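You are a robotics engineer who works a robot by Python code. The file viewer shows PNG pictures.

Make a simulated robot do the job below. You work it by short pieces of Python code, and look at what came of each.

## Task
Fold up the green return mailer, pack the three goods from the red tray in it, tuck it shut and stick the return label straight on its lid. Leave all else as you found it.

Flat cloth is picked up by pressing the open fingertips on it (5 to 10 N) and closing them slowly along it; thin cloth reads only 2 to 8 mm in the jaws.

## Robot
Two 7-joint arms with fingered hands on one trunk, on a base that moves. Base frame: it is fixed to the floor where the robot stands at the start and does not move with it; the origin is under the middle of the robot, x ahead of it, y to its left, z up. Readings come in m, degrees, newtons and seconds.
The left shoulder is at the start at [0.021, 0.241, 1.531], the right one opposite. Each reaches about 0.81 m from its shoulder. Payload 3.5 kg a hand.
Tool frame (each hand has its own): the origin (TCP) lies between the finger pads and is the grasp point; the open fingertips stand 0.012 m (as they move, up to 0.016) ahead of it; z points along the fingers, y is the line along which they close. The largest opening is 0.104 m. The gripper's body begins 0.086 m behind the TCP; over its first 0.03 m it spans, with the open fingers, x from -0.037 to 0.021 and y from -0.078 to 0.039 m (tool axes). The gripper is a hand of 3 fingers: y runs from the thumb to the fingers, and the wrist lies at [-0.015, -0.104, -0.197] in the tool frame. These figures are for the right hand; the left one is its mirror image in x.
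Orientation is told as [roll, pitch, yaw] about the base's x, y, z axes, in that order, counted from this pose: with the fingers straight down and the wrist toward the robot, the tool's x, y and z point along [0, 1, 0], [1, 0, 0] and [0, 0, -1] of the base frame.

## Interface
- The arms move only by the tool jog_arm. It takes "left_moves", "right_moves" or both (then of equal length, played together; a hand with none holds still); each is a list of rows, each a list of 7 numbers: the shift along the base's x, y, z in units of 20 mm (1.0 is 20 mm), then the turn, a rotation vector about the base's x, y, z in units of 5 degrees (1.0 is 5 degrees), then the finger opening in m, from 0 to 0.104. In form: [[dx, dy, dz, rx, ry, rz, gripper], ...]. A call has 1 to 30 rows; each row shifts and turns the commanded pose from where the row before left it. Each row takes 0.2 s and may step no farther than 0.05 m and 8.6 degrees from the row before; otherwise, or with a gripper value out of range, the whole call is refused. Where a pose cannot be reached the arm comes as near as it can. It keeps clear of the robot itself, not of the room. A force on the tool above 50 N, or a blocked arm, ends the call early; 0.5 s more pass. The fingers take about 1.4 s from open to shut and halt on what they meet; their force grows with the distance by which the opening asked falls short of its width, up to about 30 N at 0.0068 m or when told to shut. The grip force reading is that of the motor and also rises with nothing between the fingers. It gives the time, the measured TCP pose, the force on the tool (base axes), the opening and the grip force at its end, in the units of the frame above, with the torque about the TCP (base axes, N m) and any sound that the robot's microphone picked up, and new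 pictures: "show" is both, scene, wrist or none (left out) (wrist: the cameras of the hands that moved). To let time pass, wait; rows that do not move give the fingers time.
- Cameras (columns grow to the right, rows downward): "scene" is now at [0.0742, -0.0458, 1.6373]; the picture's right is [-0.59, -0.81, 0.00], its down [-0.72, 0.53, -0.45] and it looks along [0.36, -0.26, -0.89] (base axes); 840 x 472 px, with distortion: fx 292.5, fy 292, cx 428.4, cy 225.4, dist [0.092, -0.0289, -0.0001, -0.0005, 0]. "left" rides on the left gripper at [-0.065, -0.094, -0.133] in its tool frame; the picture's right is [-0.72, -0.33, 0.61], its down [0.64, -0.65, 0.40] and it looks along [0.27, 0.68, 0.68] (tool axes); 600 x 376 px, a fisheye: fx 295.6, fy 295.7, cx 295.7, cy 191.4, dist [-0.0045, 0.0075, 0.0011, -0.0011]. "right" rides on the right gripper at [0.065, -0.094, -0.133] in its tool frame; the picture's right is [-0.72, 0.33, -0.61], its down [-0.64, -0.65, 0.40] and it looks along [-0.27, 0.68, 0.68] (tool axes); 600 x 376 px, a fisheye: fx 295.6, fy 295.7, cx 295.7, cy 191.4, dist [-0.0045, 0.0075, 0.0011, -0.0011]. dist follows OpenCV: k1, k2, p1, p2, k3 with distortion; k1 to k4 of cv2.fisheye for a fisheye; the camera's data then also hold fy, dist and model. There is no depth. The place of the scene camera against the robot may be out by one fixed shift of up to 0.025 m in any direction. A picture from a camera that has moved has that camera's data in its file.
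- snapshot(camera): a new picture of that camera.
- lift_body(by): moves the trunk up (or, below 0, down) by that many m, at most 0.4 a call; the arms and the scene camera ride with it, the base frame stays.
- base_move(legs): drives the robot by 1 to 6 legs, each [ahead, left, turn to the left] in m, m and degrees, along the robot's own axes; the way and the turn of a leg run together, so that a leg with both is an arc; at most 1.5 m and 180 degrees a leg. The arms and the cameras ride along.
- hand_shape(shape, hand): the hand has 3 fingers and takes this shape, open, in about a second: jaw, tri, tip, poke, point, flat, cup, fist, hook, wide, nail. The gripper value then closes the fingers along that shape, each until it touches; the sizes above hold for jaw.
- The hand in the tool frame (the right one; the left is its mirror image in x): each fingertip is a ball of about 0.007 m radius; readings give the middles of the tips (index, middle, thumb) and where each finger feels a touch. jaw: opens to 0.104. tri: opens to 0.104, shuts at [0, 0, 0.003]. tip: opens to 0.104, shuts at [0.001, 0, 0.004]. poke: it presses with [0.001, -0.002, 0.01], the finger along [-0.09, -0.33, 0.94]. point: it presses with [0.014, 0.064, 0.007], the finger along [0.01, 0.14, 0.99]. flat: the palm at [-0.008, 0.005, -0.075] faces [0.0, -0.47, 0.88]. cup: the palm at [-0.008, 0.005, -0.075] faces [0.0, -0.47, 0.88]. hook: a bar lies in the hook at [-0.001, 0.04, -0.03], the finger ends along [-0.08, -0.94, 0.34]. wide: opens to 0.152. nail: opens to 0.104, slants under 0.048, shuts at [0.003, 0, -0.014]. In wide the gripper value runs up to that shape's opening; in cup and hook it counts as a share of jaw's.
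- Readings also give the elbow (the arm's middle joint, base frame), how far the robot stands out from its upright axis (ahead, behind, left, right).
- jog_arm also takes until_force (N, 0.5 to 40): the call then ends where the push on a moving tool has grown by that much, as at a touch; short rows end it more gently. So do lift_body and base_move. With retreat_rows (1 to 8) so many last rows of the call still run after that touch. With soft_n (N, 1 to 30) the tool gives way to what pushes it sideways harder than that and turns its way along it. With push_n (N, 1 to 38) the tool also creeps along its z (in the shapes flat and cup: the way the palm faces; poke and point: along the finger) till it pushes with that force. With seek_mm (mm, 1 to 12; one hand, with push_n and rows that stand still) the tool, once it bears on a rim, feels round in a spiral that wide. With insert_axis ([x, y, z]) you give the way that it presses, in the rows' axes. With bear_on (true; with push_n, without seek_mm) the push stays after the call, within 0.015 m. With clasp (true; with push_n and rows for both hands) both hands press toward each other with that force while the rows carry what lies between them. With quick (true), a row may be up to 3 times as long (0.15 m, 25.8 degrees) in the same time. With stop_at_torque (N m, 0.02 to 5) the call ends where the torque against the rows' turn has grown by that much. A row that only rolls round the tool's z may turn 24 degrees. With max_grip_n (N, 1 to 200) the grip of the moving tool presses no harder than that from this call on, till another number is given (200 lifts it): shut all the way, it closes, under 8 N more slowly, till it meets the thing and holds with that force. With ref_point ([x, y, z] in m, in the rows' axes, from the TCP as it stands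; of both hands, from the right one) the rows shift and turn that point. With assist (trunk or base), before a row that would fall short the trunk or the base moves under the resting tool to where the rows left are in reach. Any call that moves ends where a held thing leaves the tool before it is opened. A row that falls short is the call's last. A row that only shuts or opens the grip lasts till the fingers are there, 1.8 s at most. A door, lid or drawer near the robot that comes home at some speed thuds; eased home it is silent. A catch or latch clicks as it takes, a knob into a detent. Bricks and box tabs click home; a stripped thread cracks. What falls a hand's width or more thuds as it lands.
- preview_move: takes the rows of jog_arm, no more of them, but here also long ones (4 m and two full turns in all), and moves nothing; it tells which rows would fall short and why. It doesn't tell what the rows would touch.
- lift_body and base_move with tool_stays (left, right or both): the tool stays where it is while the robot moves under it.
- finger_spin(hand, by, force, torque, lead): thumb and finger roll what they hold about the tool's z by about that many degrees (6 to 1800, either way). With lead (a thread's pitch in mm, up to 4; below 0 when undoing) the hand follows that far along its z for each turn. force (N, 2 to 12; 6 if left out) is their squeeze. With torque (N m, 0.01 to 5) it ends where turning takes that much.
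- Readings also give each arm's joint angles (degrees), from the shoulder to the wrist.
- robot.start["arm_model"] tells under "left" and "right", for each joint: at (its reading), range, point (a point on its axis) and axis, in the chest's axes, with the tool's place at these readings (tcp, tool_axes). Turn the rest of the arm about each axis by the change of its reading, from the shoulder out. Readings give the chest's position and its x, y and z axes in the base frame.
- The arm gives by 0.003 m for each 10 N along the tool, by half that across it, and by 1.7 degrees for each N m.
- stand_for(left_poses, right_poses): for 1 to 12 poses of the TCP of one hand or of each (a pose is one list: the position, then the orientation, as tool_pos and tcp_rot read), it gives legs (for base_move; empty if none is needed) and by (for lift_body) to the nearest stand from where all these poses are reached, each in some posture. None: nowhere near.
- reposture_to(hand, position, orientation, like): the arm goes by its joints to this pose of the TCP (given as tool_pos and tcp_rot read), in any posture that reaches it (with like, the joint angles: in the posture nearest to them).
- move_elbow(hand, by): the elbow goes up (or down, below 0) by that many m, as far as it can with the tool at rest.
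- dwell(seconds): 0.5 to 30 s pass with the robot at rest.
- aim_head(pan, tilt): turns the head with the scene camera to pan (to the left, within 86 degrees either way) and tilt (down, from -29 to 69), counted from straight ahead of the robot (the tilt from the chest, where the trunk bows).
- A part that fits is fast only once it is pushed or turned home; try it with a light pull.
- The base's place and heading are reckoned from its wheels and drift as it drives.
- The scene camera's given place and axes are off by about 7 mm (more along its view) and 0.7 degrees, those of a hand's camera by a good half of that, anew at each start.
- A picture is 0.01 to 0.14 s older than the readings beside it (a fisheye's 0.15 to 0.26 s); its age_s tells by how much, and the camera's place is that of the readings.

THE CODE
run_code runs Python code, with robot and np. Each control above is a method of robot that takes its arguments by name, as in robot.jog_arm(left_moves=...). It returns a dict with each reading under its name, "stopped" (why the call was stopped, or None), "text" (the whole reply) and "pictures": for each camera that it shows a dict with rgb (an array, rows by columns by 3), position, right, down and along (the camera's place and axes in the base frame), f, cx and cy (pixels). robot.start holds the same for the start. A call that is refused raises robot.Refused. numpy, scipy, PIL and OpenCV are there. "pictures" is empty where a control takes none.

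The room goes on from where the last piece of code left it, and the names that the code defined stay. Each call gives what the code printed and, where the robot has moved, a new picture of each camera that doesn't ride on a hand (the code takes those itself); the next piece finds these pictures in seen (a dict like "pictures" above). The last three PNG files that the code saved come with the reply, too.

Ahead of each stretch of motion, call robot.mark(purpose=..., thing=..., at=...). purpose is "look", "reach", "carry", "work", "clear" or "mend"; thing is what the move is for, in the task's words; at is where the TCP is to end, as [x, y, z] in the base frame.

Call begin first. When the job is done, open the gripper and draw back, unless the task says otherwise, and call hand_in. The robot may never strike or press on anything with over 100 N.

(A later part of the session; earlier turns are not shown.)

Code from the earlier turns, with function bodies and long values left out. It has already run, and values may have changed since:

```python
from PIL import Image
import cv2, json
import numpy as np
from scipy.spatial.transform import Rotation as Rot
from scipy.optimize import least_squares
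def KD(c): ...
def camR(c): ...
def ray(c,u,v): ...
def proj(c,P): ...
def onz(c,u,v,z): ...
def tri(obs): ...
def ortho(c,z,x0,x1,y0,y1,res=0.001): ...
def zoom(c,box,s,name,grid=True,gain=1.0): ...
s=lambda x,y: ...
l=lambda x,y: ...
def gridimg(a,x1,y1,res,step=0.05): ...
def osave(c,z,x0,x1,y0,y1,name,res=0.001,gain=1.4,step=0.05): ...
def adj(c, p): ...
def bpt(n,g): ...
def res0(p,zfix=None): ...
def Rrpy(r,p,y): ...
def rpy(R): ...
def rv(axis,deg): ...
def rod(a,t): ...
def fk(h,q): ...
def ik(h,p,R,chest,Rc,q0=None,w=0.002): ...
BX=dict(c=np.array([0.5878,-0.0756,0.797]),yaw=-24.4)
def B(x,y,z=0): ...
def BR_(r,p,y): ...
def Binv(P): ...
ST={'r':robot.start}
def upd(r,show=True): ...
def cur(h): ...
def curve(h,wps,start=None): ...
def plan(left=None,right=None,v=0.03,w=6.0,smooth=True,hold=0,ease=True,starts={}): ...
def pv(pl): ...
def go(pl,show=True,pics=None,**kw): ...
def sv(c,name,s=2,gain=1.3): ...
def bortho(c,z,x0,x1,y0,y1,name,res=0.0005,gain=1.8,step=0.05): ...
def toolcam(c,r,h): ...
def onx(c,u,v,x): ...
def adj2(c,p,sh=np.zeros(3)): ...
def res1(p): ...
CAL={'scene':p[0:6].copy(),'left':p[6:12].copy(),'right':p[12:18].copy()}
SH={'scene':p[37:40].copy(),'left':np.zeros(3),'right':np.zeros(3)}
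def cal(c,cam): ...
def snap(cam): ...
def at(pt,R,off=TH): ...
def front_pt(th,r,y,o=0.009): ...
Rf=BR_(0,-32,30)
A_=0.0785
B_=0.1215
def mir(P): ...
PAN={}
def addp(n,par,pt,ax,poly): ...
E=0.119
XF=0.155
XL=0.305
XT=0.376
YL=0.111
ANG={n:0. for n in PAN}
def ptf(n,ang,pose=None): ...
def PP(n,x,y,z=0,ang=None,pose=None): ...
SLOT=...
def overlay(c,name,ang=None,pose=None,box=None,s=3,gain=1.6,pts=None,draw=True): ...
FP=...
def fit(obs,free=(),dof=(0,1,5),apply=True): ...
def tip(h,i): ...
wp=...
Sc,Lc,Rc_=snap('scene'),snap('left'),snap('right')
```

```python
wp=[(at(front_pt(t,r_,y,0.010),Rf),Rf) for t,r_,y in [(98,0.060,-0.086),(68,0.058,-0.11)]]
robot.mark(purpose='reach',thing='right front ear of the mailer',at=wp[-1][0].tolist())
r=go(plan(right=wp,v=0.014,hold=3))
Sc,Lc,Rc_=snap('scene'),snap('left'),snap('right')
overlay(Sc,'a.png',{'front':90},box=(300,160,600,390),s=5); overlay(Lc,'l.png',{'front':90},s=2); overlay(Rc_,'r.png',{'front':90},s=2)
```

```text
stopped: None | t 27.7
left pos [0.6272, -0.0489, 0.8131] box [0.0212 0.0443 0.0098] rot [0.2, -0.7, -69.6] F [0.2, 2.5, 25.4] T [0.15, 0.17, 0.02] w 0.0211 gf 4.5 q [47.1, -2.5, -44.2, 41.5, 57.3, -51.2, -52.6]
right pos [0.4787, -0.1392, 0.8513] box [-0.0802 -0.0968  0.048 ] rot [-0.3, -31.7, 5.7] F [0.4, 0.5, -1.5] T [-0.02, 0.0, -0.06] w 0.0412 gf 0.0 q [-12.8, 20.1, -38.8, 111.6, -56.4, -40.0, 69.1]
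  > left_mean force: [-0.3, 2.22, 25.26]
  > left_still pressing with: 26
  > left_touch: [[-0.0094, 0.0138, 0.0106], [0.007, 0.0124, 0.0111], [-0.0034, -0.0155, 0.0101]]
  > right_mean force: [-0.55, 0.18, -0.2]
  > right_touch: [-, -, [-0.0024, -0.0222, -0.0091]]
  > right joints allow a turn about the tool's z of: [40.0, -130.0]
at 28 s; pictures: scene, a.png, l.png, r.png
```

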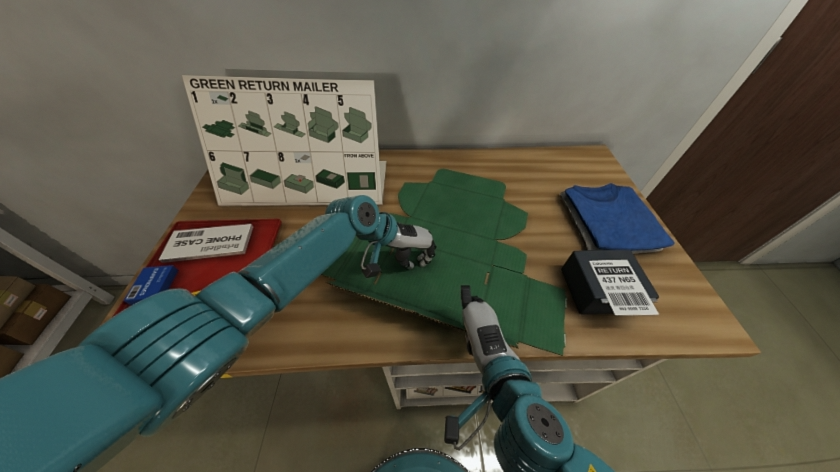

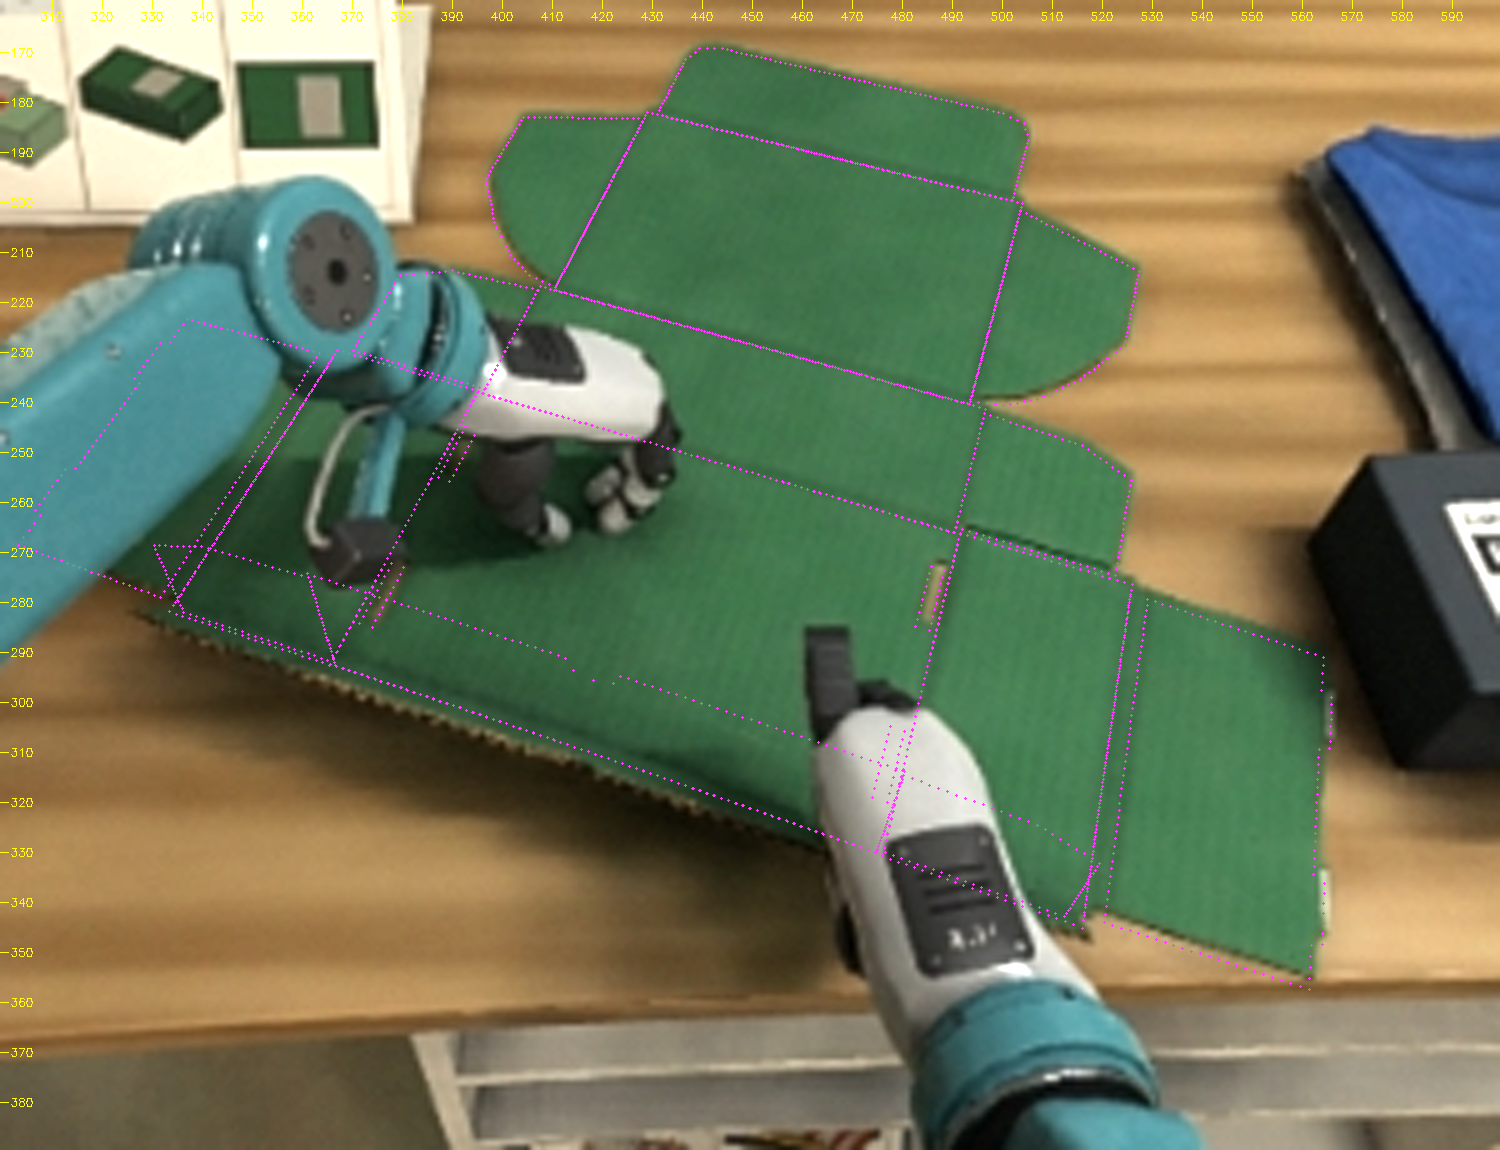

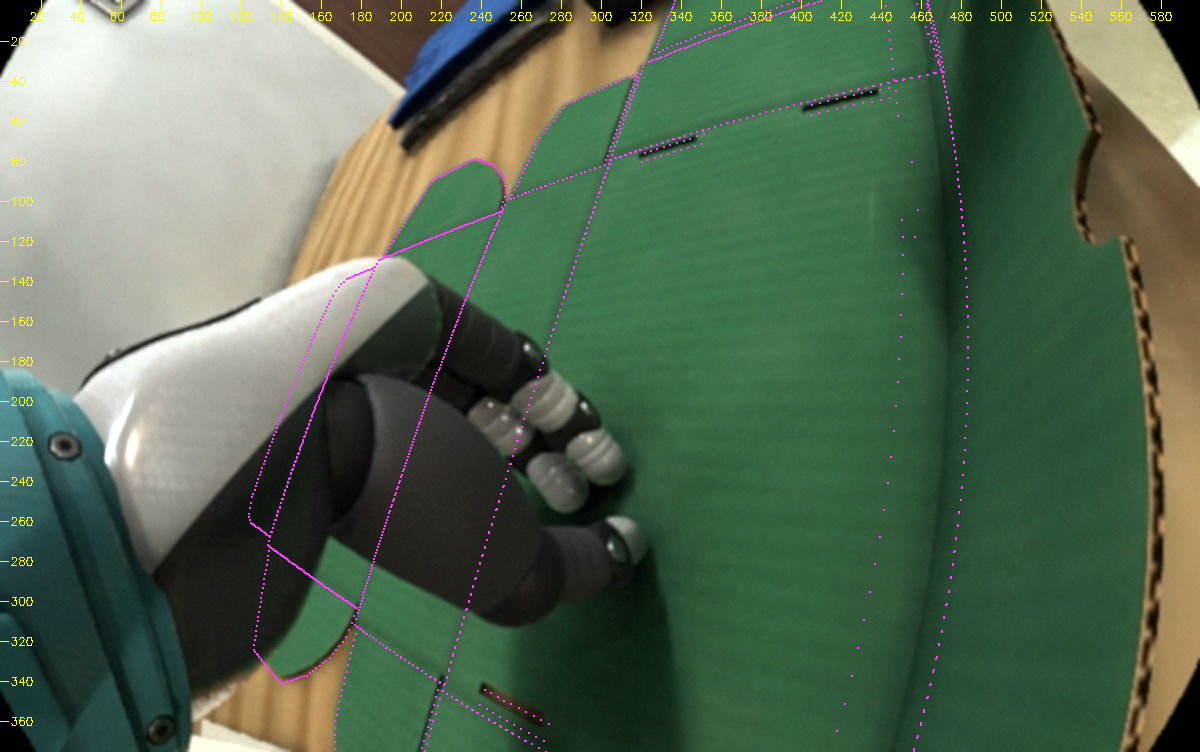

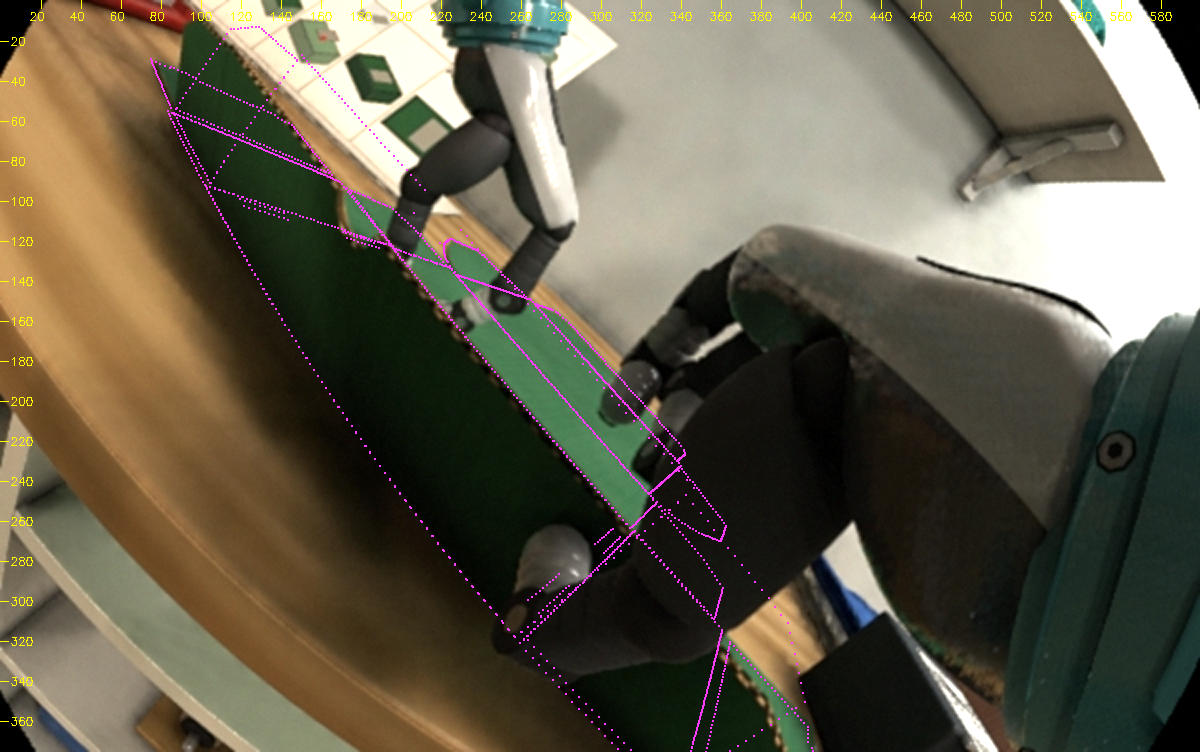

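```python
ANG['front']=66
fit([(Sc,'sbR',486.5,278.5),(Sc,'ibR',565,290),(Sc,'ifR',561.7,355.5),(Sc,'ftR',527.7,213),(Sc,'ftL',404.3,182.7),(Lc,'sfR',419.5,49.3),(Lc,'sbR',334,72.5),(Lc,'sbL',255.5,353),(Lc,'notch',539,98),(Rc_,'notch',170,110)],['front'])
print(Sc['position'],Sc['along'],ST['r']['chest position'])
for z in (0.1,0.2,0.3,0.8): print(z,onz(Sc,418,448,z),onz(Sc,418,471,z))
def rep(tests,ch,pitch,head=0):
    Rc=rv([0,0,1],head)@rv([0,1,0],pitch)
    for n,h,P,R in tests:
        q,e,er,pts=ik(h,P,R,np.array(ch),Rc); print('  ',n,np.round(q),round(e,3),round(er,1),'elbow',np.round(pts[3],2),'wrist',np.round(pts[5],2))
IX=np.array([0.0008,0.0272,-0.0135])
tests=[('scoop','right',at(B(0.305,-0.145,0.007),BR_(0,5,-10),IX),BR_(0,5,-10)),('up60','right',at(B(0.19,-0.145,0.18),BR_(0,25,0),IX),BR_(0,25,0)),('up95','right',at(B(0.07,-0.145,0.2),BR_(0,10,10),IX),BR_(0,10,10)),('up150','right',at(B(-0.08,-0.145,0.11),BR_(0,10,10),IX),BR_(0,10,10)),
('front150','right',at(B(-0.035,-0.085,0.04),BR_(0,-20,30)),BR_(0,-20,30)),('holdtilt','left',B(0.025,0.044,0.01),BR_(15,10,-45)),('holdL','left',B(0.0,0.24,0.01),BR_(0,0,-60))]
for ch,pt in (((0.205,-0.05,1.297),3.8),((0.215,-0.05,1.24),5.3)): print(ch); rep(tests,ch,pt)
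```

```text
pose [ 0.0016 -0.0023  0.      0.      0.      0.4641] {'front': np.float64(63.1)}
res [[0.1, -0.1], [0.2, -0.3], [1.4, 0.4], [-0.2, -0.1], [-0.1, 0.3], [1.4, -0.8], [-0.5, 0.1], [0.2, 0.3], [0.2, 3.9], [9.8, 8.5]]
{'c': array([ 0.5909, -0.0842,  0.8033]), 'yaw': np.float64(-22.55204588745574)}
[ 0.2601 -0.0459  1.3837] [ 0.6415 -0.0528 -0.7653] [0.1238, -0.0306, 1.2967]
0.1 [ 0.3471 -0.0357  0.1   ] [ 0.2898 -0.0336  0.1   ]
0.2 [ 0.3403 -0.0365  0.2   ] [ 0.2875 -0.0345  0.2   ]
0.3 [ 0.3335 -0.0373  0.3   ] [ 0.2852 -0.0355  0.3   ]
0.8 [ 0.2997 -0.0412  0.8   ] [ 0.2736 -0.0403  0.8   ]
(0.205, -0.05, 1.297)
   scoop [ 45.   5. -18.  38.  -8. -55.  49.] 0.0 0.0 elbow [ 0.45 -0.31  1.09] wrist [ 0.71 -0.29  1.  ]
   up60 [  41.   14.  -16.   90.   16. -113.   37.] 0.0 0.0 elbow [ 0.43 -0.36  1.08] wrist [ 0.67 -0.29  1.21]
   up95 [  28.   31.  -34.  131.   21. -113.   57.] 0.0 0.0 elbow [ 0.36 -0.43  1.06] wrist [ 0.5  -0.24  1.21]
   up150 [-18.   5. -32. 141. -25. -98.  34.] 0.0 0.0 elbow [ 0.14 -0.3   1.01] wrist [ 0.36 -0.18  1.12]
   front150 [-17.   5. -26. 113. -29. -39.  30.] 0.0 0.0 elbow [ 0.14 -0.31  1.  ] wrist [ 0.39 -0.18  0.99]
   holdtilt [ 32.   7. -53.  80.  22. -63. -23.] 0.0 0.0 elbow [0.38 0.2  1.04] wrist [ 0.57 -0.    1.02]
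   holdL [ 37.  15. -19.  54.  60. -77. -83.] 0.0 0.0 elbow [0.41 0.26 1.07] wrist [0.68 0.24 1.01]
(0.215, -0.05, 1.24)
   scoop [ 42.   8. -16.  60.  -6. -71.  45.] 0.0 0.0 elbow [ 0.43 -0.33  1.01] wrist [ 0.71 -0.29  1.  ]
   up60 [  55.   30.  -35.   96.   43. -113.   56.] 0.0 0.0 elbow [ 0.46 -0.43  1.08] wrist [ 0.67 -0.29  1.21]
   up95 [  53.   43.  -50.  136.   44. -113.   78.] 0.0 0.0 elbow [ 0.42 -0.48  1.09] wrist [ 0.5  -0.24  1.21]
   up150 [  65.   31.  -99.  142.   36. -113.  120.] 0.022 5.5 elbow [ 0.47 -0.42  1.1 ] wrist [ 0.39 -0.15  1.11]
   front150 [-15.   9. -30. 126. -27. -52.  28.] 0.0 0.0 elbow [ 0.16 -0.32  0.95] wrist [ 0.39 -0.18  0.99]
   holdtilt [ 35.   9. -53.  92.  23. -73. -19.] 0.0 0.0 elbow [0.4  0.21 0.98] wrist [ 0.57 -0.    1.02]
   holdL [ 37.  22. -23.  71.  65. -82. -71.] 0.0 0.0 elbow [0.41 0.29 1.01] wrist [0.68 0.24 1.01]
at 28 s; pictures: none, as the robot has not moved
```

```python
tc=toolcam(Rc_,ST['r'],'left')
for n,(u,v,x) in dict(thIP=(400,235,-0.008),thMP=(425,178,0),thBulge=(468,150,0),thCMC=(515,128,0),thMPout=(403,180,0),idxDIP=(458,316,-0.013),idxPIP=(506,300,-0.013),idxMCP=(556,230,-0.006),palmTop=(540,70,-0.01)).items():
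    q=onx(tc,u/2,v/2,x); p_,R_=cur('left'); print(n,q,'box',Binv(p_+R_@q))
for th in (130,135,140,145,150): print(th,Binv(PP('front',-XF,0.07,ang={'front':th})))
```

```text
thIP [-0.008  -0.0285 -0.0268] box [-0.0056  0.062   0.0362]
thMP [ 0.     -0.0364 -0.0557] box [-0.0054  0.0735  0.065 ]
thBulge [ 0.     -0.0292 -0.0801] box [-0.0008  0.0684  0.0895]
thCMC [ 0.     -0.0191 -0.1036] box [0.0059 0.0611 0.1131]
thMPout [ 0.     -0.0444 -0.048 ] box [-0.0108  0.0793  0.0573]
idxDIP [-0.013   0.0216 -0.0123] box [0.025  0.0219 0.0223]
idxPIP [-0.013   0.0355 -0.0348] box [0.0343 0.0119 0.045 ]
idxMCP [-0.006   0.032  -0.0788] box [0.0365 0.0195 0.0889]
palmTop [-0.01   -0.0315 -0.1322] box [-0.0102  0.0636  0.1416]
130 [-0.0293  0.07    0.0586]
135 [-0.0244  0.07    0.0541]
140 [-0.0199  0.07    0.0492]
145 [-0.0158  0.07    0.0439]
150 [-0.0122  0.07    0.0383]
at 28 s; pictures: none, as the robot has not moved
```

```python
wp=[(at(front_pt(t,r_,y,0.010),Rf),Rf) for t,r_,y in [(85,0.059,-0.10),(105,0.060,-0.095),(125,0.060,-0.095),(142,0.060,-0.095)]]
robot.mark(purpose='work',thing='front wall of the mailer',at=wp[-1][0].tolist())
r=go(plan(right=wp,v=0.016,hold=3))
Sc,Lc,Rc_=snap('scene'),snap('left'),snap('right')
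overlay(Lc,'l.png',{'front':141},s=2); overlay(Rc_,'r.png',{'front':141},s=2)
```

```text
stopped: None | t 30.2
left pos [0.6272, -0.049, 0.8131] box [0.02   0.0464 0.0098] rot [0.2, -0.7, -69.6] F [-0.3, 3.3, 26.4] T [0.17, 0.15, -0.04] w 0.0211 gf 5.0 q [47.2, -2.8, -44.1, 40.8, 57.5, -51.0, -53.0]
right pos [0.5501, -0.1549, 0.85] box [-0.0106 -0.081   0.0467] rot [0.3, -32.4, 5.1] F [-5.7, 1.9, 2.8] T [-0.01, 0.09, -0.04] w 0.0407 gf 0.1 q [-1.4, 19.9, -37.1, 102.9, -47.2, -37.2, 67.5]
  > left_mean force: [-0.07, 2.6, 25.41]
  > left_still pressing with: 26
  > left_touch: [[-0.0085, 0.0142, 0.011], [0.0061, 0.0133, 0.0111], [-0.0025, -0.0162, 0.0103]]
  > right_mean force: [-4.94, 1.34, 2.89]
  > right_touch: [-, -, [-0.0005, -0.0213, -0.0091]]
  > right joints allow a turn about the tool's z of: [30.0, -110.0]
at 30 s; pictures: scene, l.png, r.png
```

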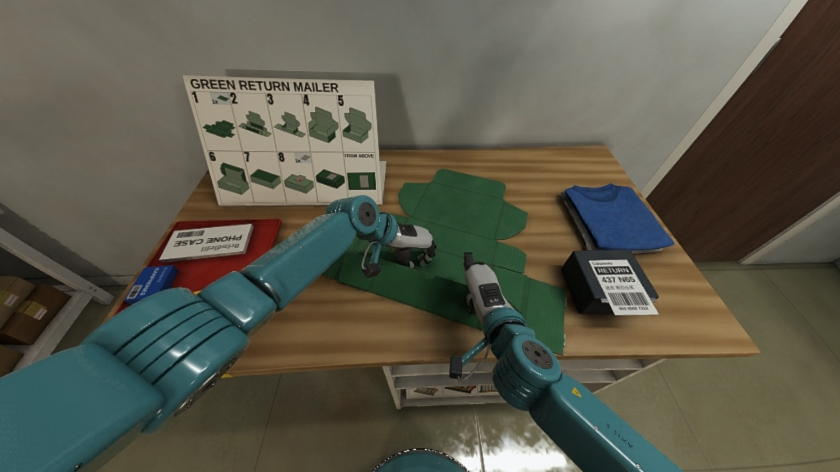

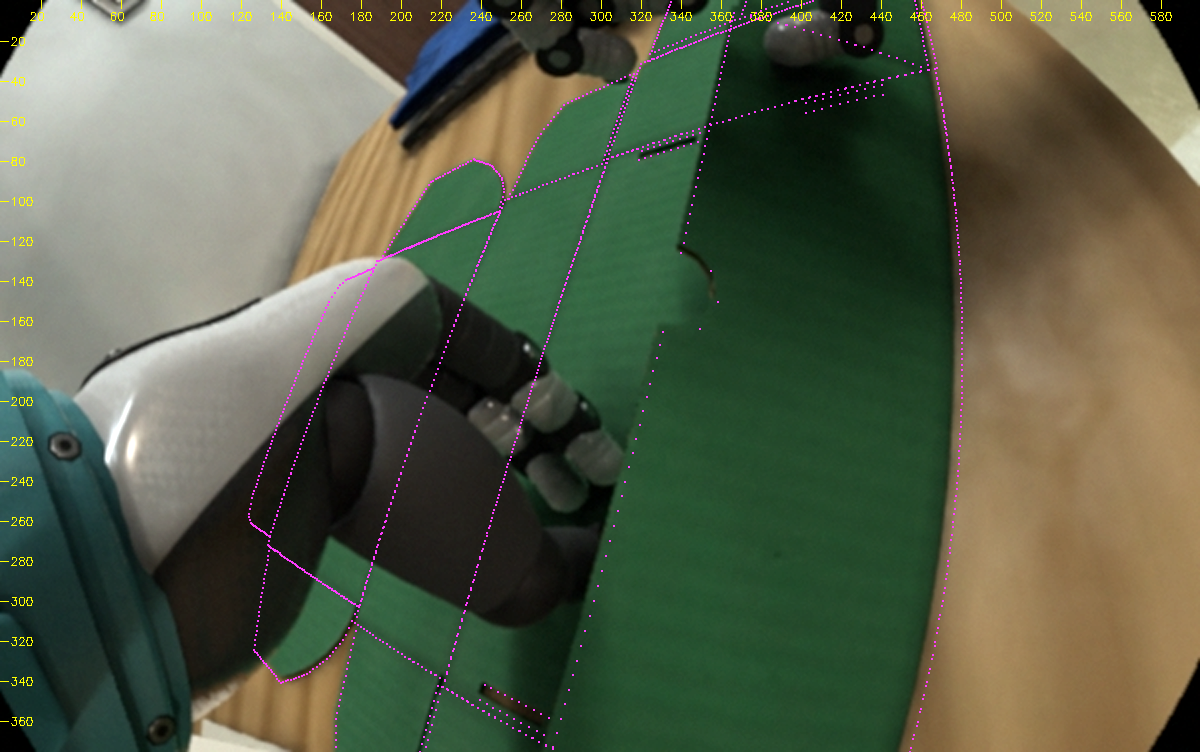

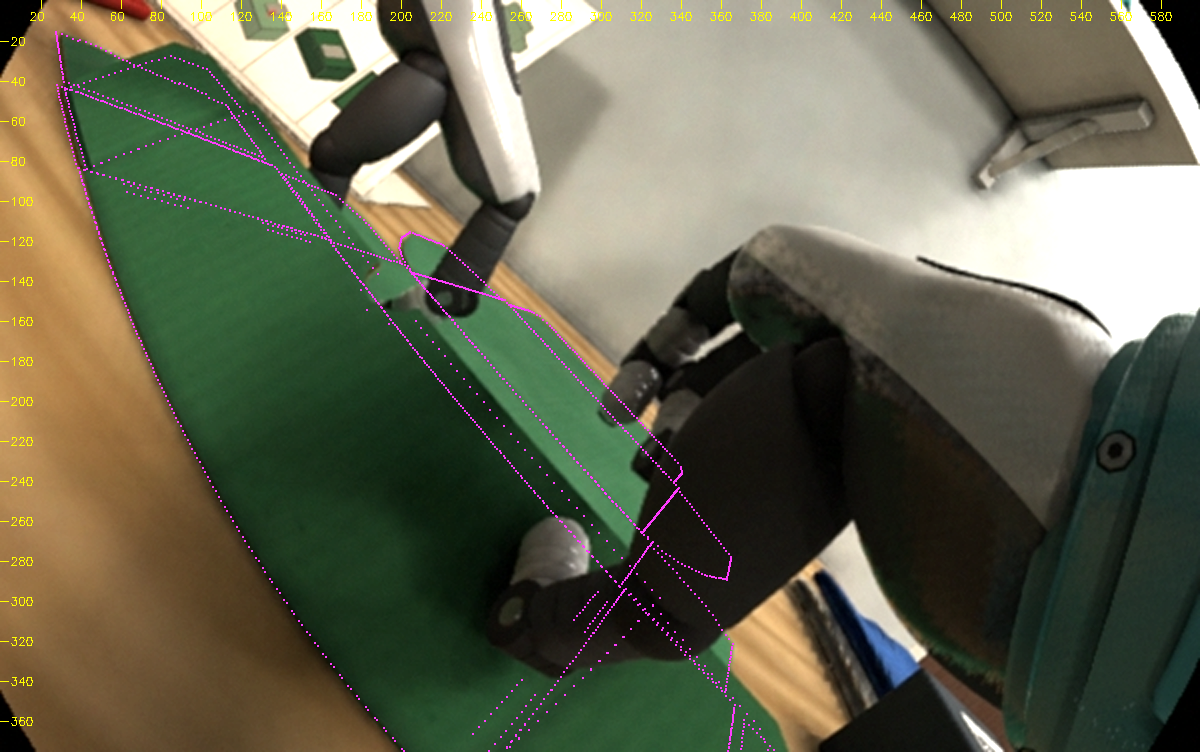

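```python
robot.mark(purpose='reach',thing='back wall and lid of the mailer',at=cur('right')[0].tolist())
r=upd(robot.base_move(legs=[[0.078,-0.02,0]],tool_stays='both'))
for k in ['robot x, y, heading','chest position','stands out','left_elbow','right_elbow']: print(k,r[k])
Sc,Lc,Rc_=snap('scene'),snap('left'),snap('right')
overlay(Sc,'a.png',{'front':141},box=(300,170,640,440),s=4)
overlay(Lc,'l.png',{'front':141},s=2)
```

```text
stopped: None | t 32.3
left pos [0.6266, -0.0512, 0.8126] box [0.0203 0.0441 0.0093] rot [0.3, -1.0, -69.2] F [1.4, 3.2, 26.3] T [0.15, 0.12, 0.02] w 0.0208 gf 3.6 q [32.0, 10.3, -46.6, 75.1, 47.7, -56.5, -36.0]
right pos [0.5511, -0.1548, 0.8499] box [-0.0097 -0.0805  0.0466] rot [0.4, -32.5, 4.9] F [-3.4, 2.3, 3.5] T [0.02, 0.09, -0.05] w 0.0408 gf 0.1 q [-13.9, 19.1, -39.0, 111.0, -59.7, -39.7, 71.6]
  > left_still pressing with: 26
  > left_touch: [[-0.0088, 0.0134, 0.0109], [0.0076, 0.0132, 0.011], [-0.0033, -0.0153, 0.0101]]
  > right_touch: [-, -, [0.0001, -0.022, -0.0069]]
robot x, y, heading [0.1753, -0.0536, 0.2]
chest position [0.202, -0.05, 1.2975]
stands out [0.485, 0.24, 0.35, 0.391]
left_elbow [0.3817, 0.2249, 1.0421]
right_elbow [0.1549, -0.3721, 1.0126]
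at 32 s; pictures: scene, a.png, l.png
```

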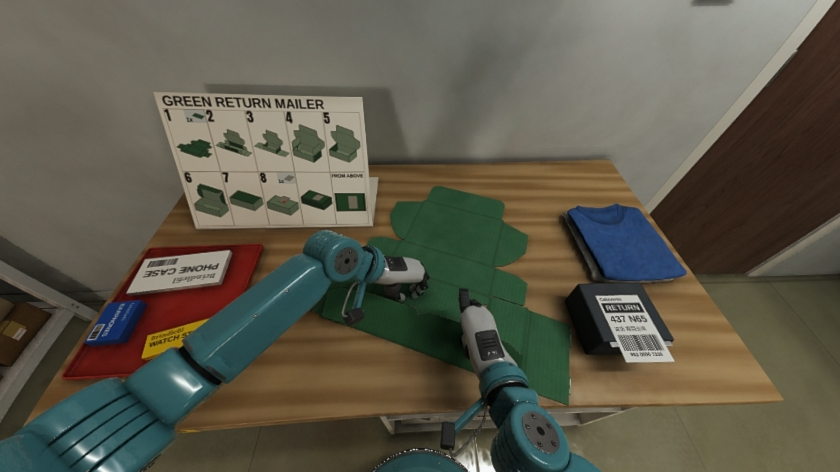

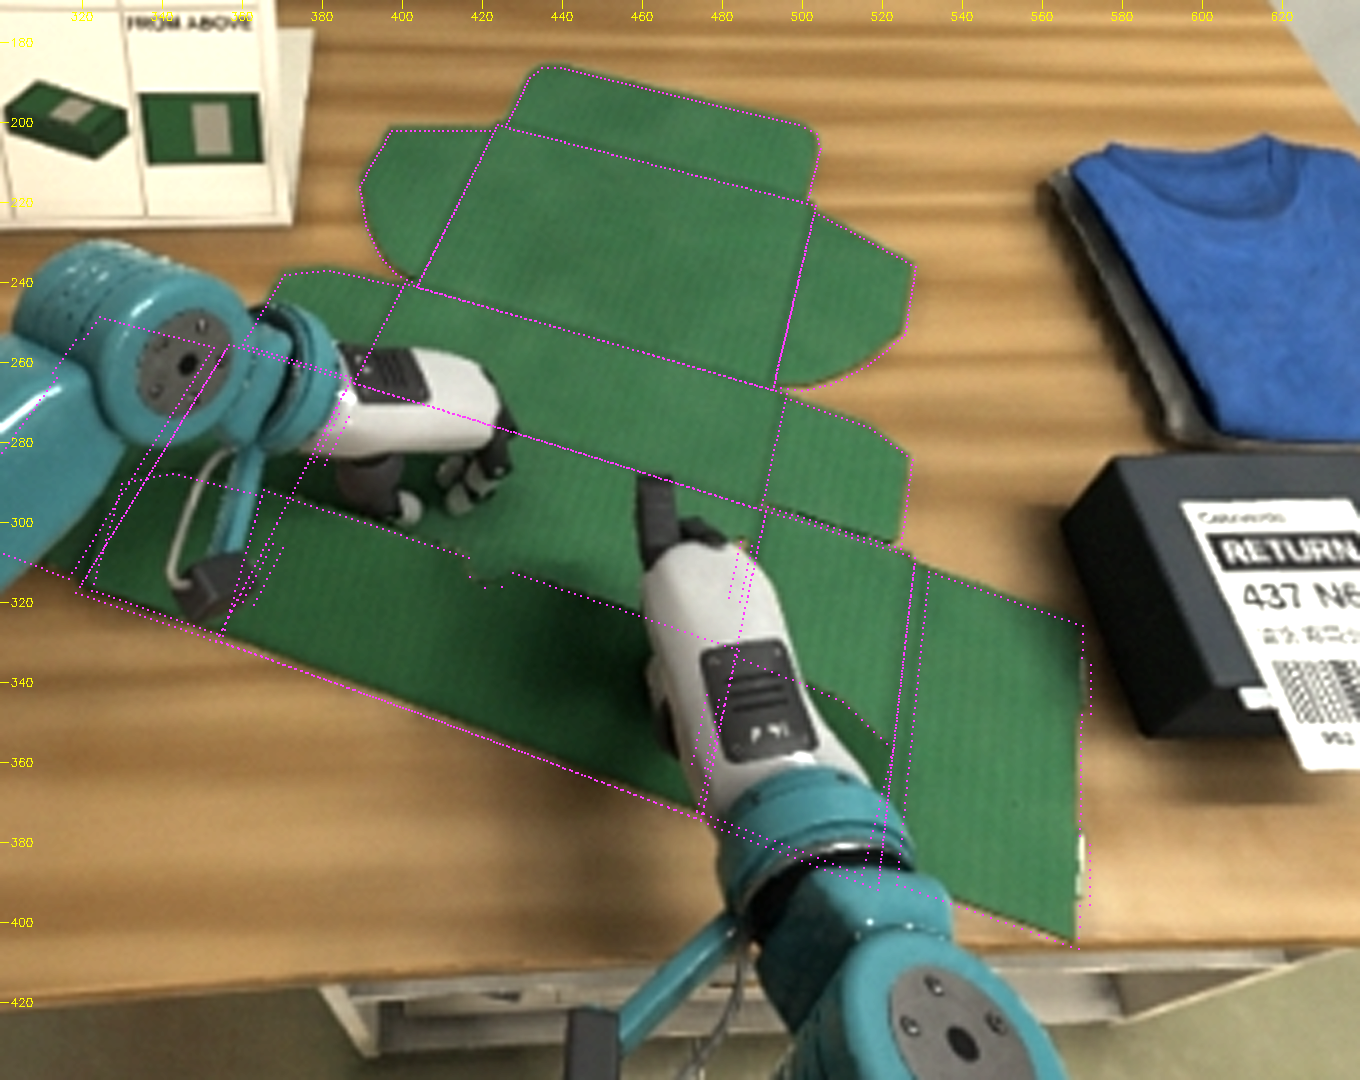

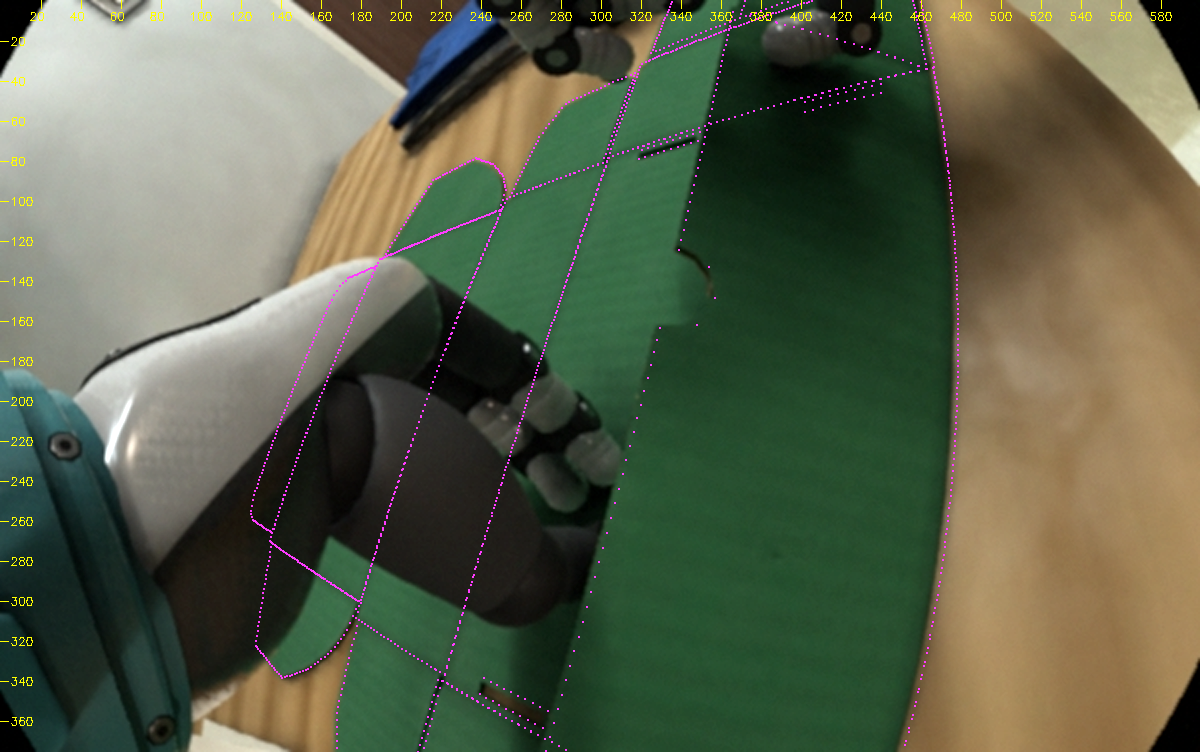

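```python
Rs=BR_(0,5,-18)
Rm=BR_(0,-20,22)
wp=[(at(front_pt(115,0.062,-0.098,0.010),Rf),Rf),(at(front_pt(90,0.068,-0.105,0.010),Rf),Rf),(at(B(-0.094,-0.112,0.10),Rf),Rf),(at(B(0.0,-0.125,0.125),Rm),Rm),(at(B(0.302,-0.145,0.035),Rs,IX),Rs)]
pl=plan(right=wp,v=[0.018,0.018,0.02,0.035,0.04]); r_=pv(pl)
if 'every row' in r_['text']:
    robot.mark(purpose='reach',thing='back wall and lid of the mailer',at=wp[-1][0].tolist())
    r=go(pl); print(wp[-1][0])
    Sc,Lc,Rc_=snap('scene'),snap('left'),snap('right')
    overlay(Sc,'a.png',{'front':85},box=(300,170,640,440),s=4)
    overlay(Lc,'l.png',{'front':85},s=2); overlay(Rc_,'r.png',{'front':85},s=2)
```

```text
17 rows: every row is in reach
right fingertips at the last pose, as now bent (base frame): [[0.814, -0.334, 0.84], [0.787, -0.323, 0.875], [0.774, -0.297, 0.846]]
stopped: None | t 36.2
left pos [0.6264, -0.051, 0.8126] box [0.02   0.0443 0.0093] rot [0.3, -1.0, -69.2] F [4.0, 2.8, 25.0] T [0.1, 0.2, 0.06] w 0.0203 gf 1.7 q [31.9, 10.4, -46.6, 75.2, 47.7, -56.4, -35.9]
right pos [0.7907, -0.3188, 0.8281] box [ 0.2745 -0.1401  0.0248] rot [-0.1, 5.0, -40.7] F [0.8, 0.6, 0.5] T [-0.02, -0.02, 0.0] w 0.041 gf 0.0 q [46.3, 6.5, -22.4, 44.0, -7.5, -64.9, 59.0]
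  > left_still pressing with: 26
  > left_touch: [[-0.0104, 0.0144, 0.0108], -, [-0.0033, -0.0146, 0.0099]]
  > right joints allow a turn about the tool's z of: [20.0, -70.0]
[ 0.7922 -0.3161  0.8272]
at 36 s; pictures: scene, a.png, l.png, r.png
```

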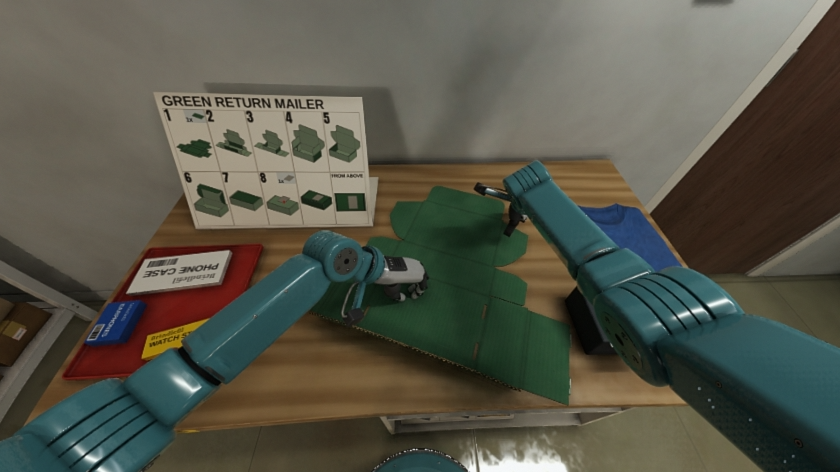

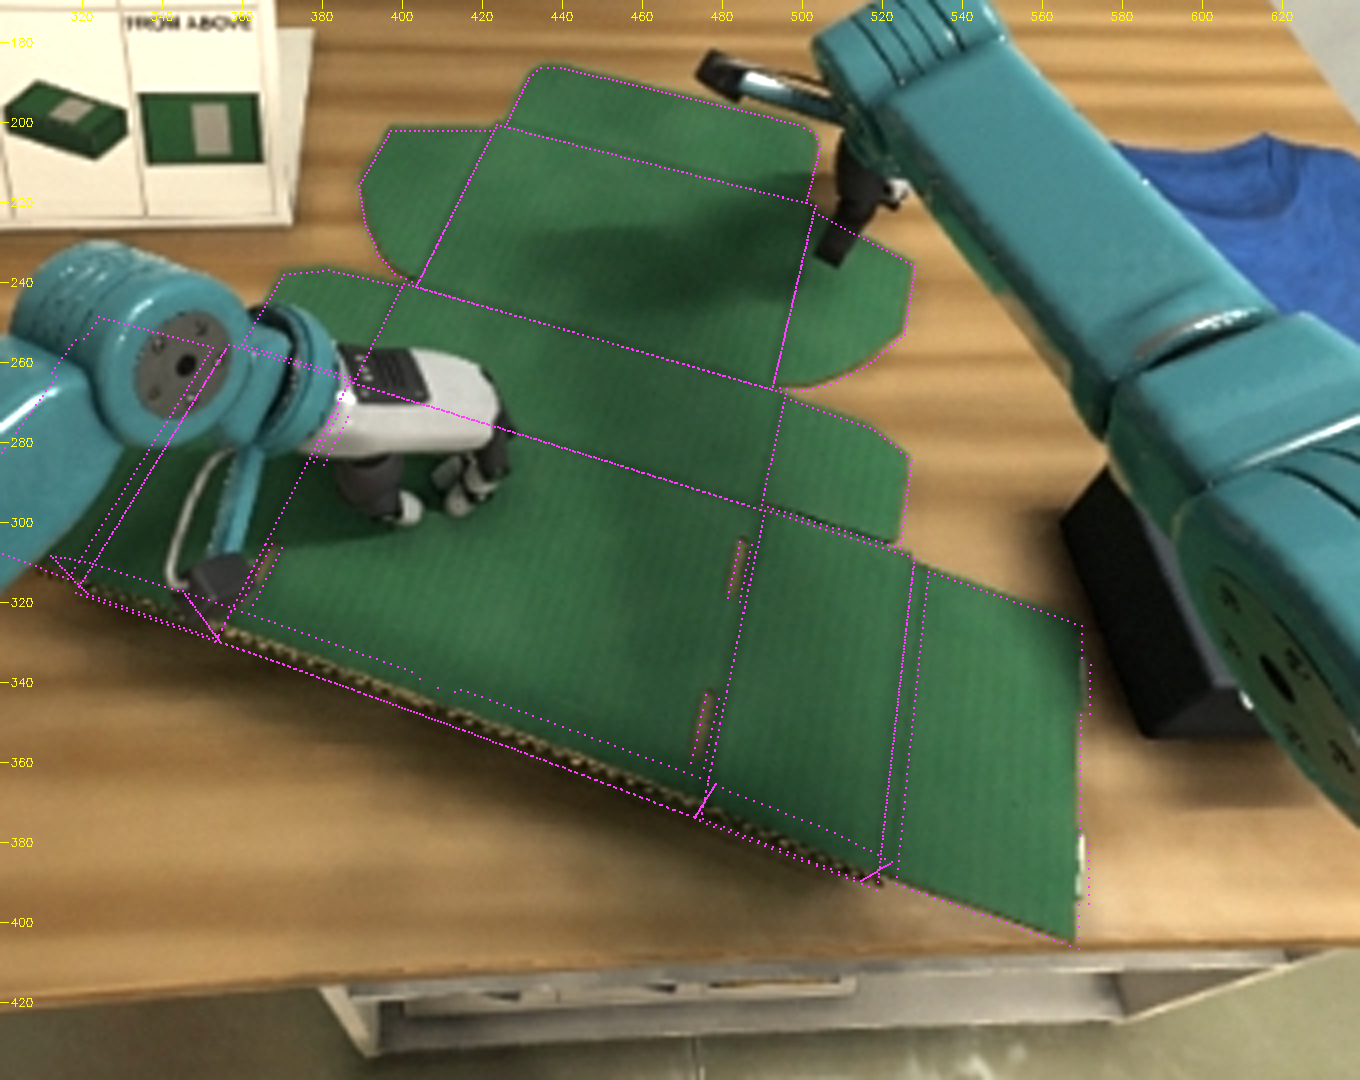

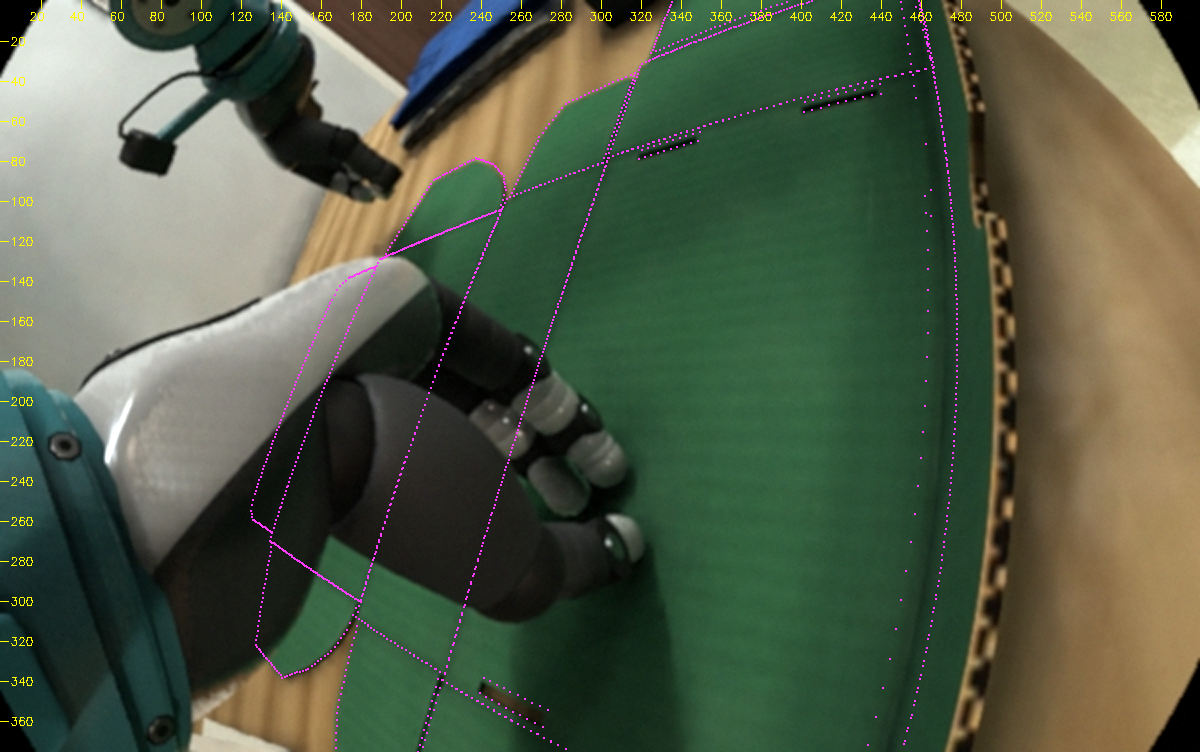

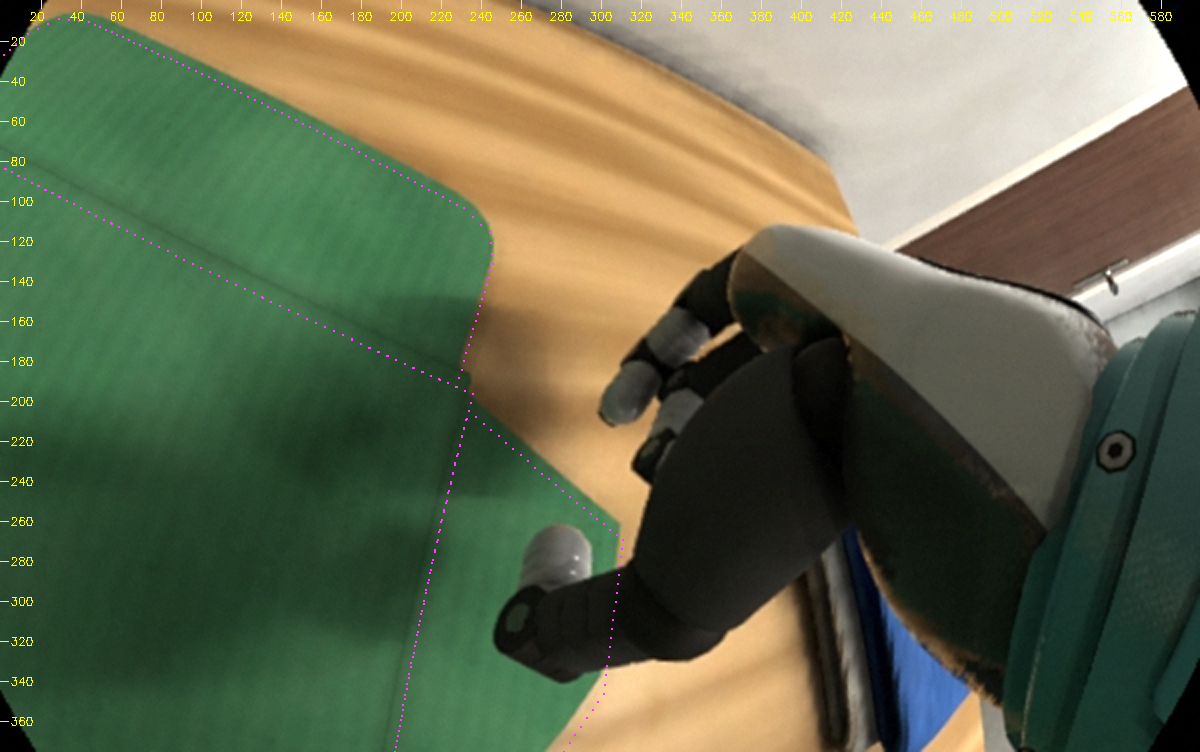

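```python
def cal(c,cam):
    d=adj2(c,CAL[cam],SH[cam]); d['raw']=c; d['cam']=cam; return d
Sc,Lc,Rc_=snap('scene'),snap('left'),snap('right'); r3=ST['r']
overlay(Rc_,'r.png',{'front':77},box=(215,160,345,350),s=7,gain=2.2,pts=[tip('right',i) for i in range(3)])
overlay(Lc,'l.png',{'front':77},box=(230,170,360,320),s=7,gain=2.2,pts=[tip('left',i) for i in range(3)])
```

```text
at 36 s; pictures: r.png, l.png
```

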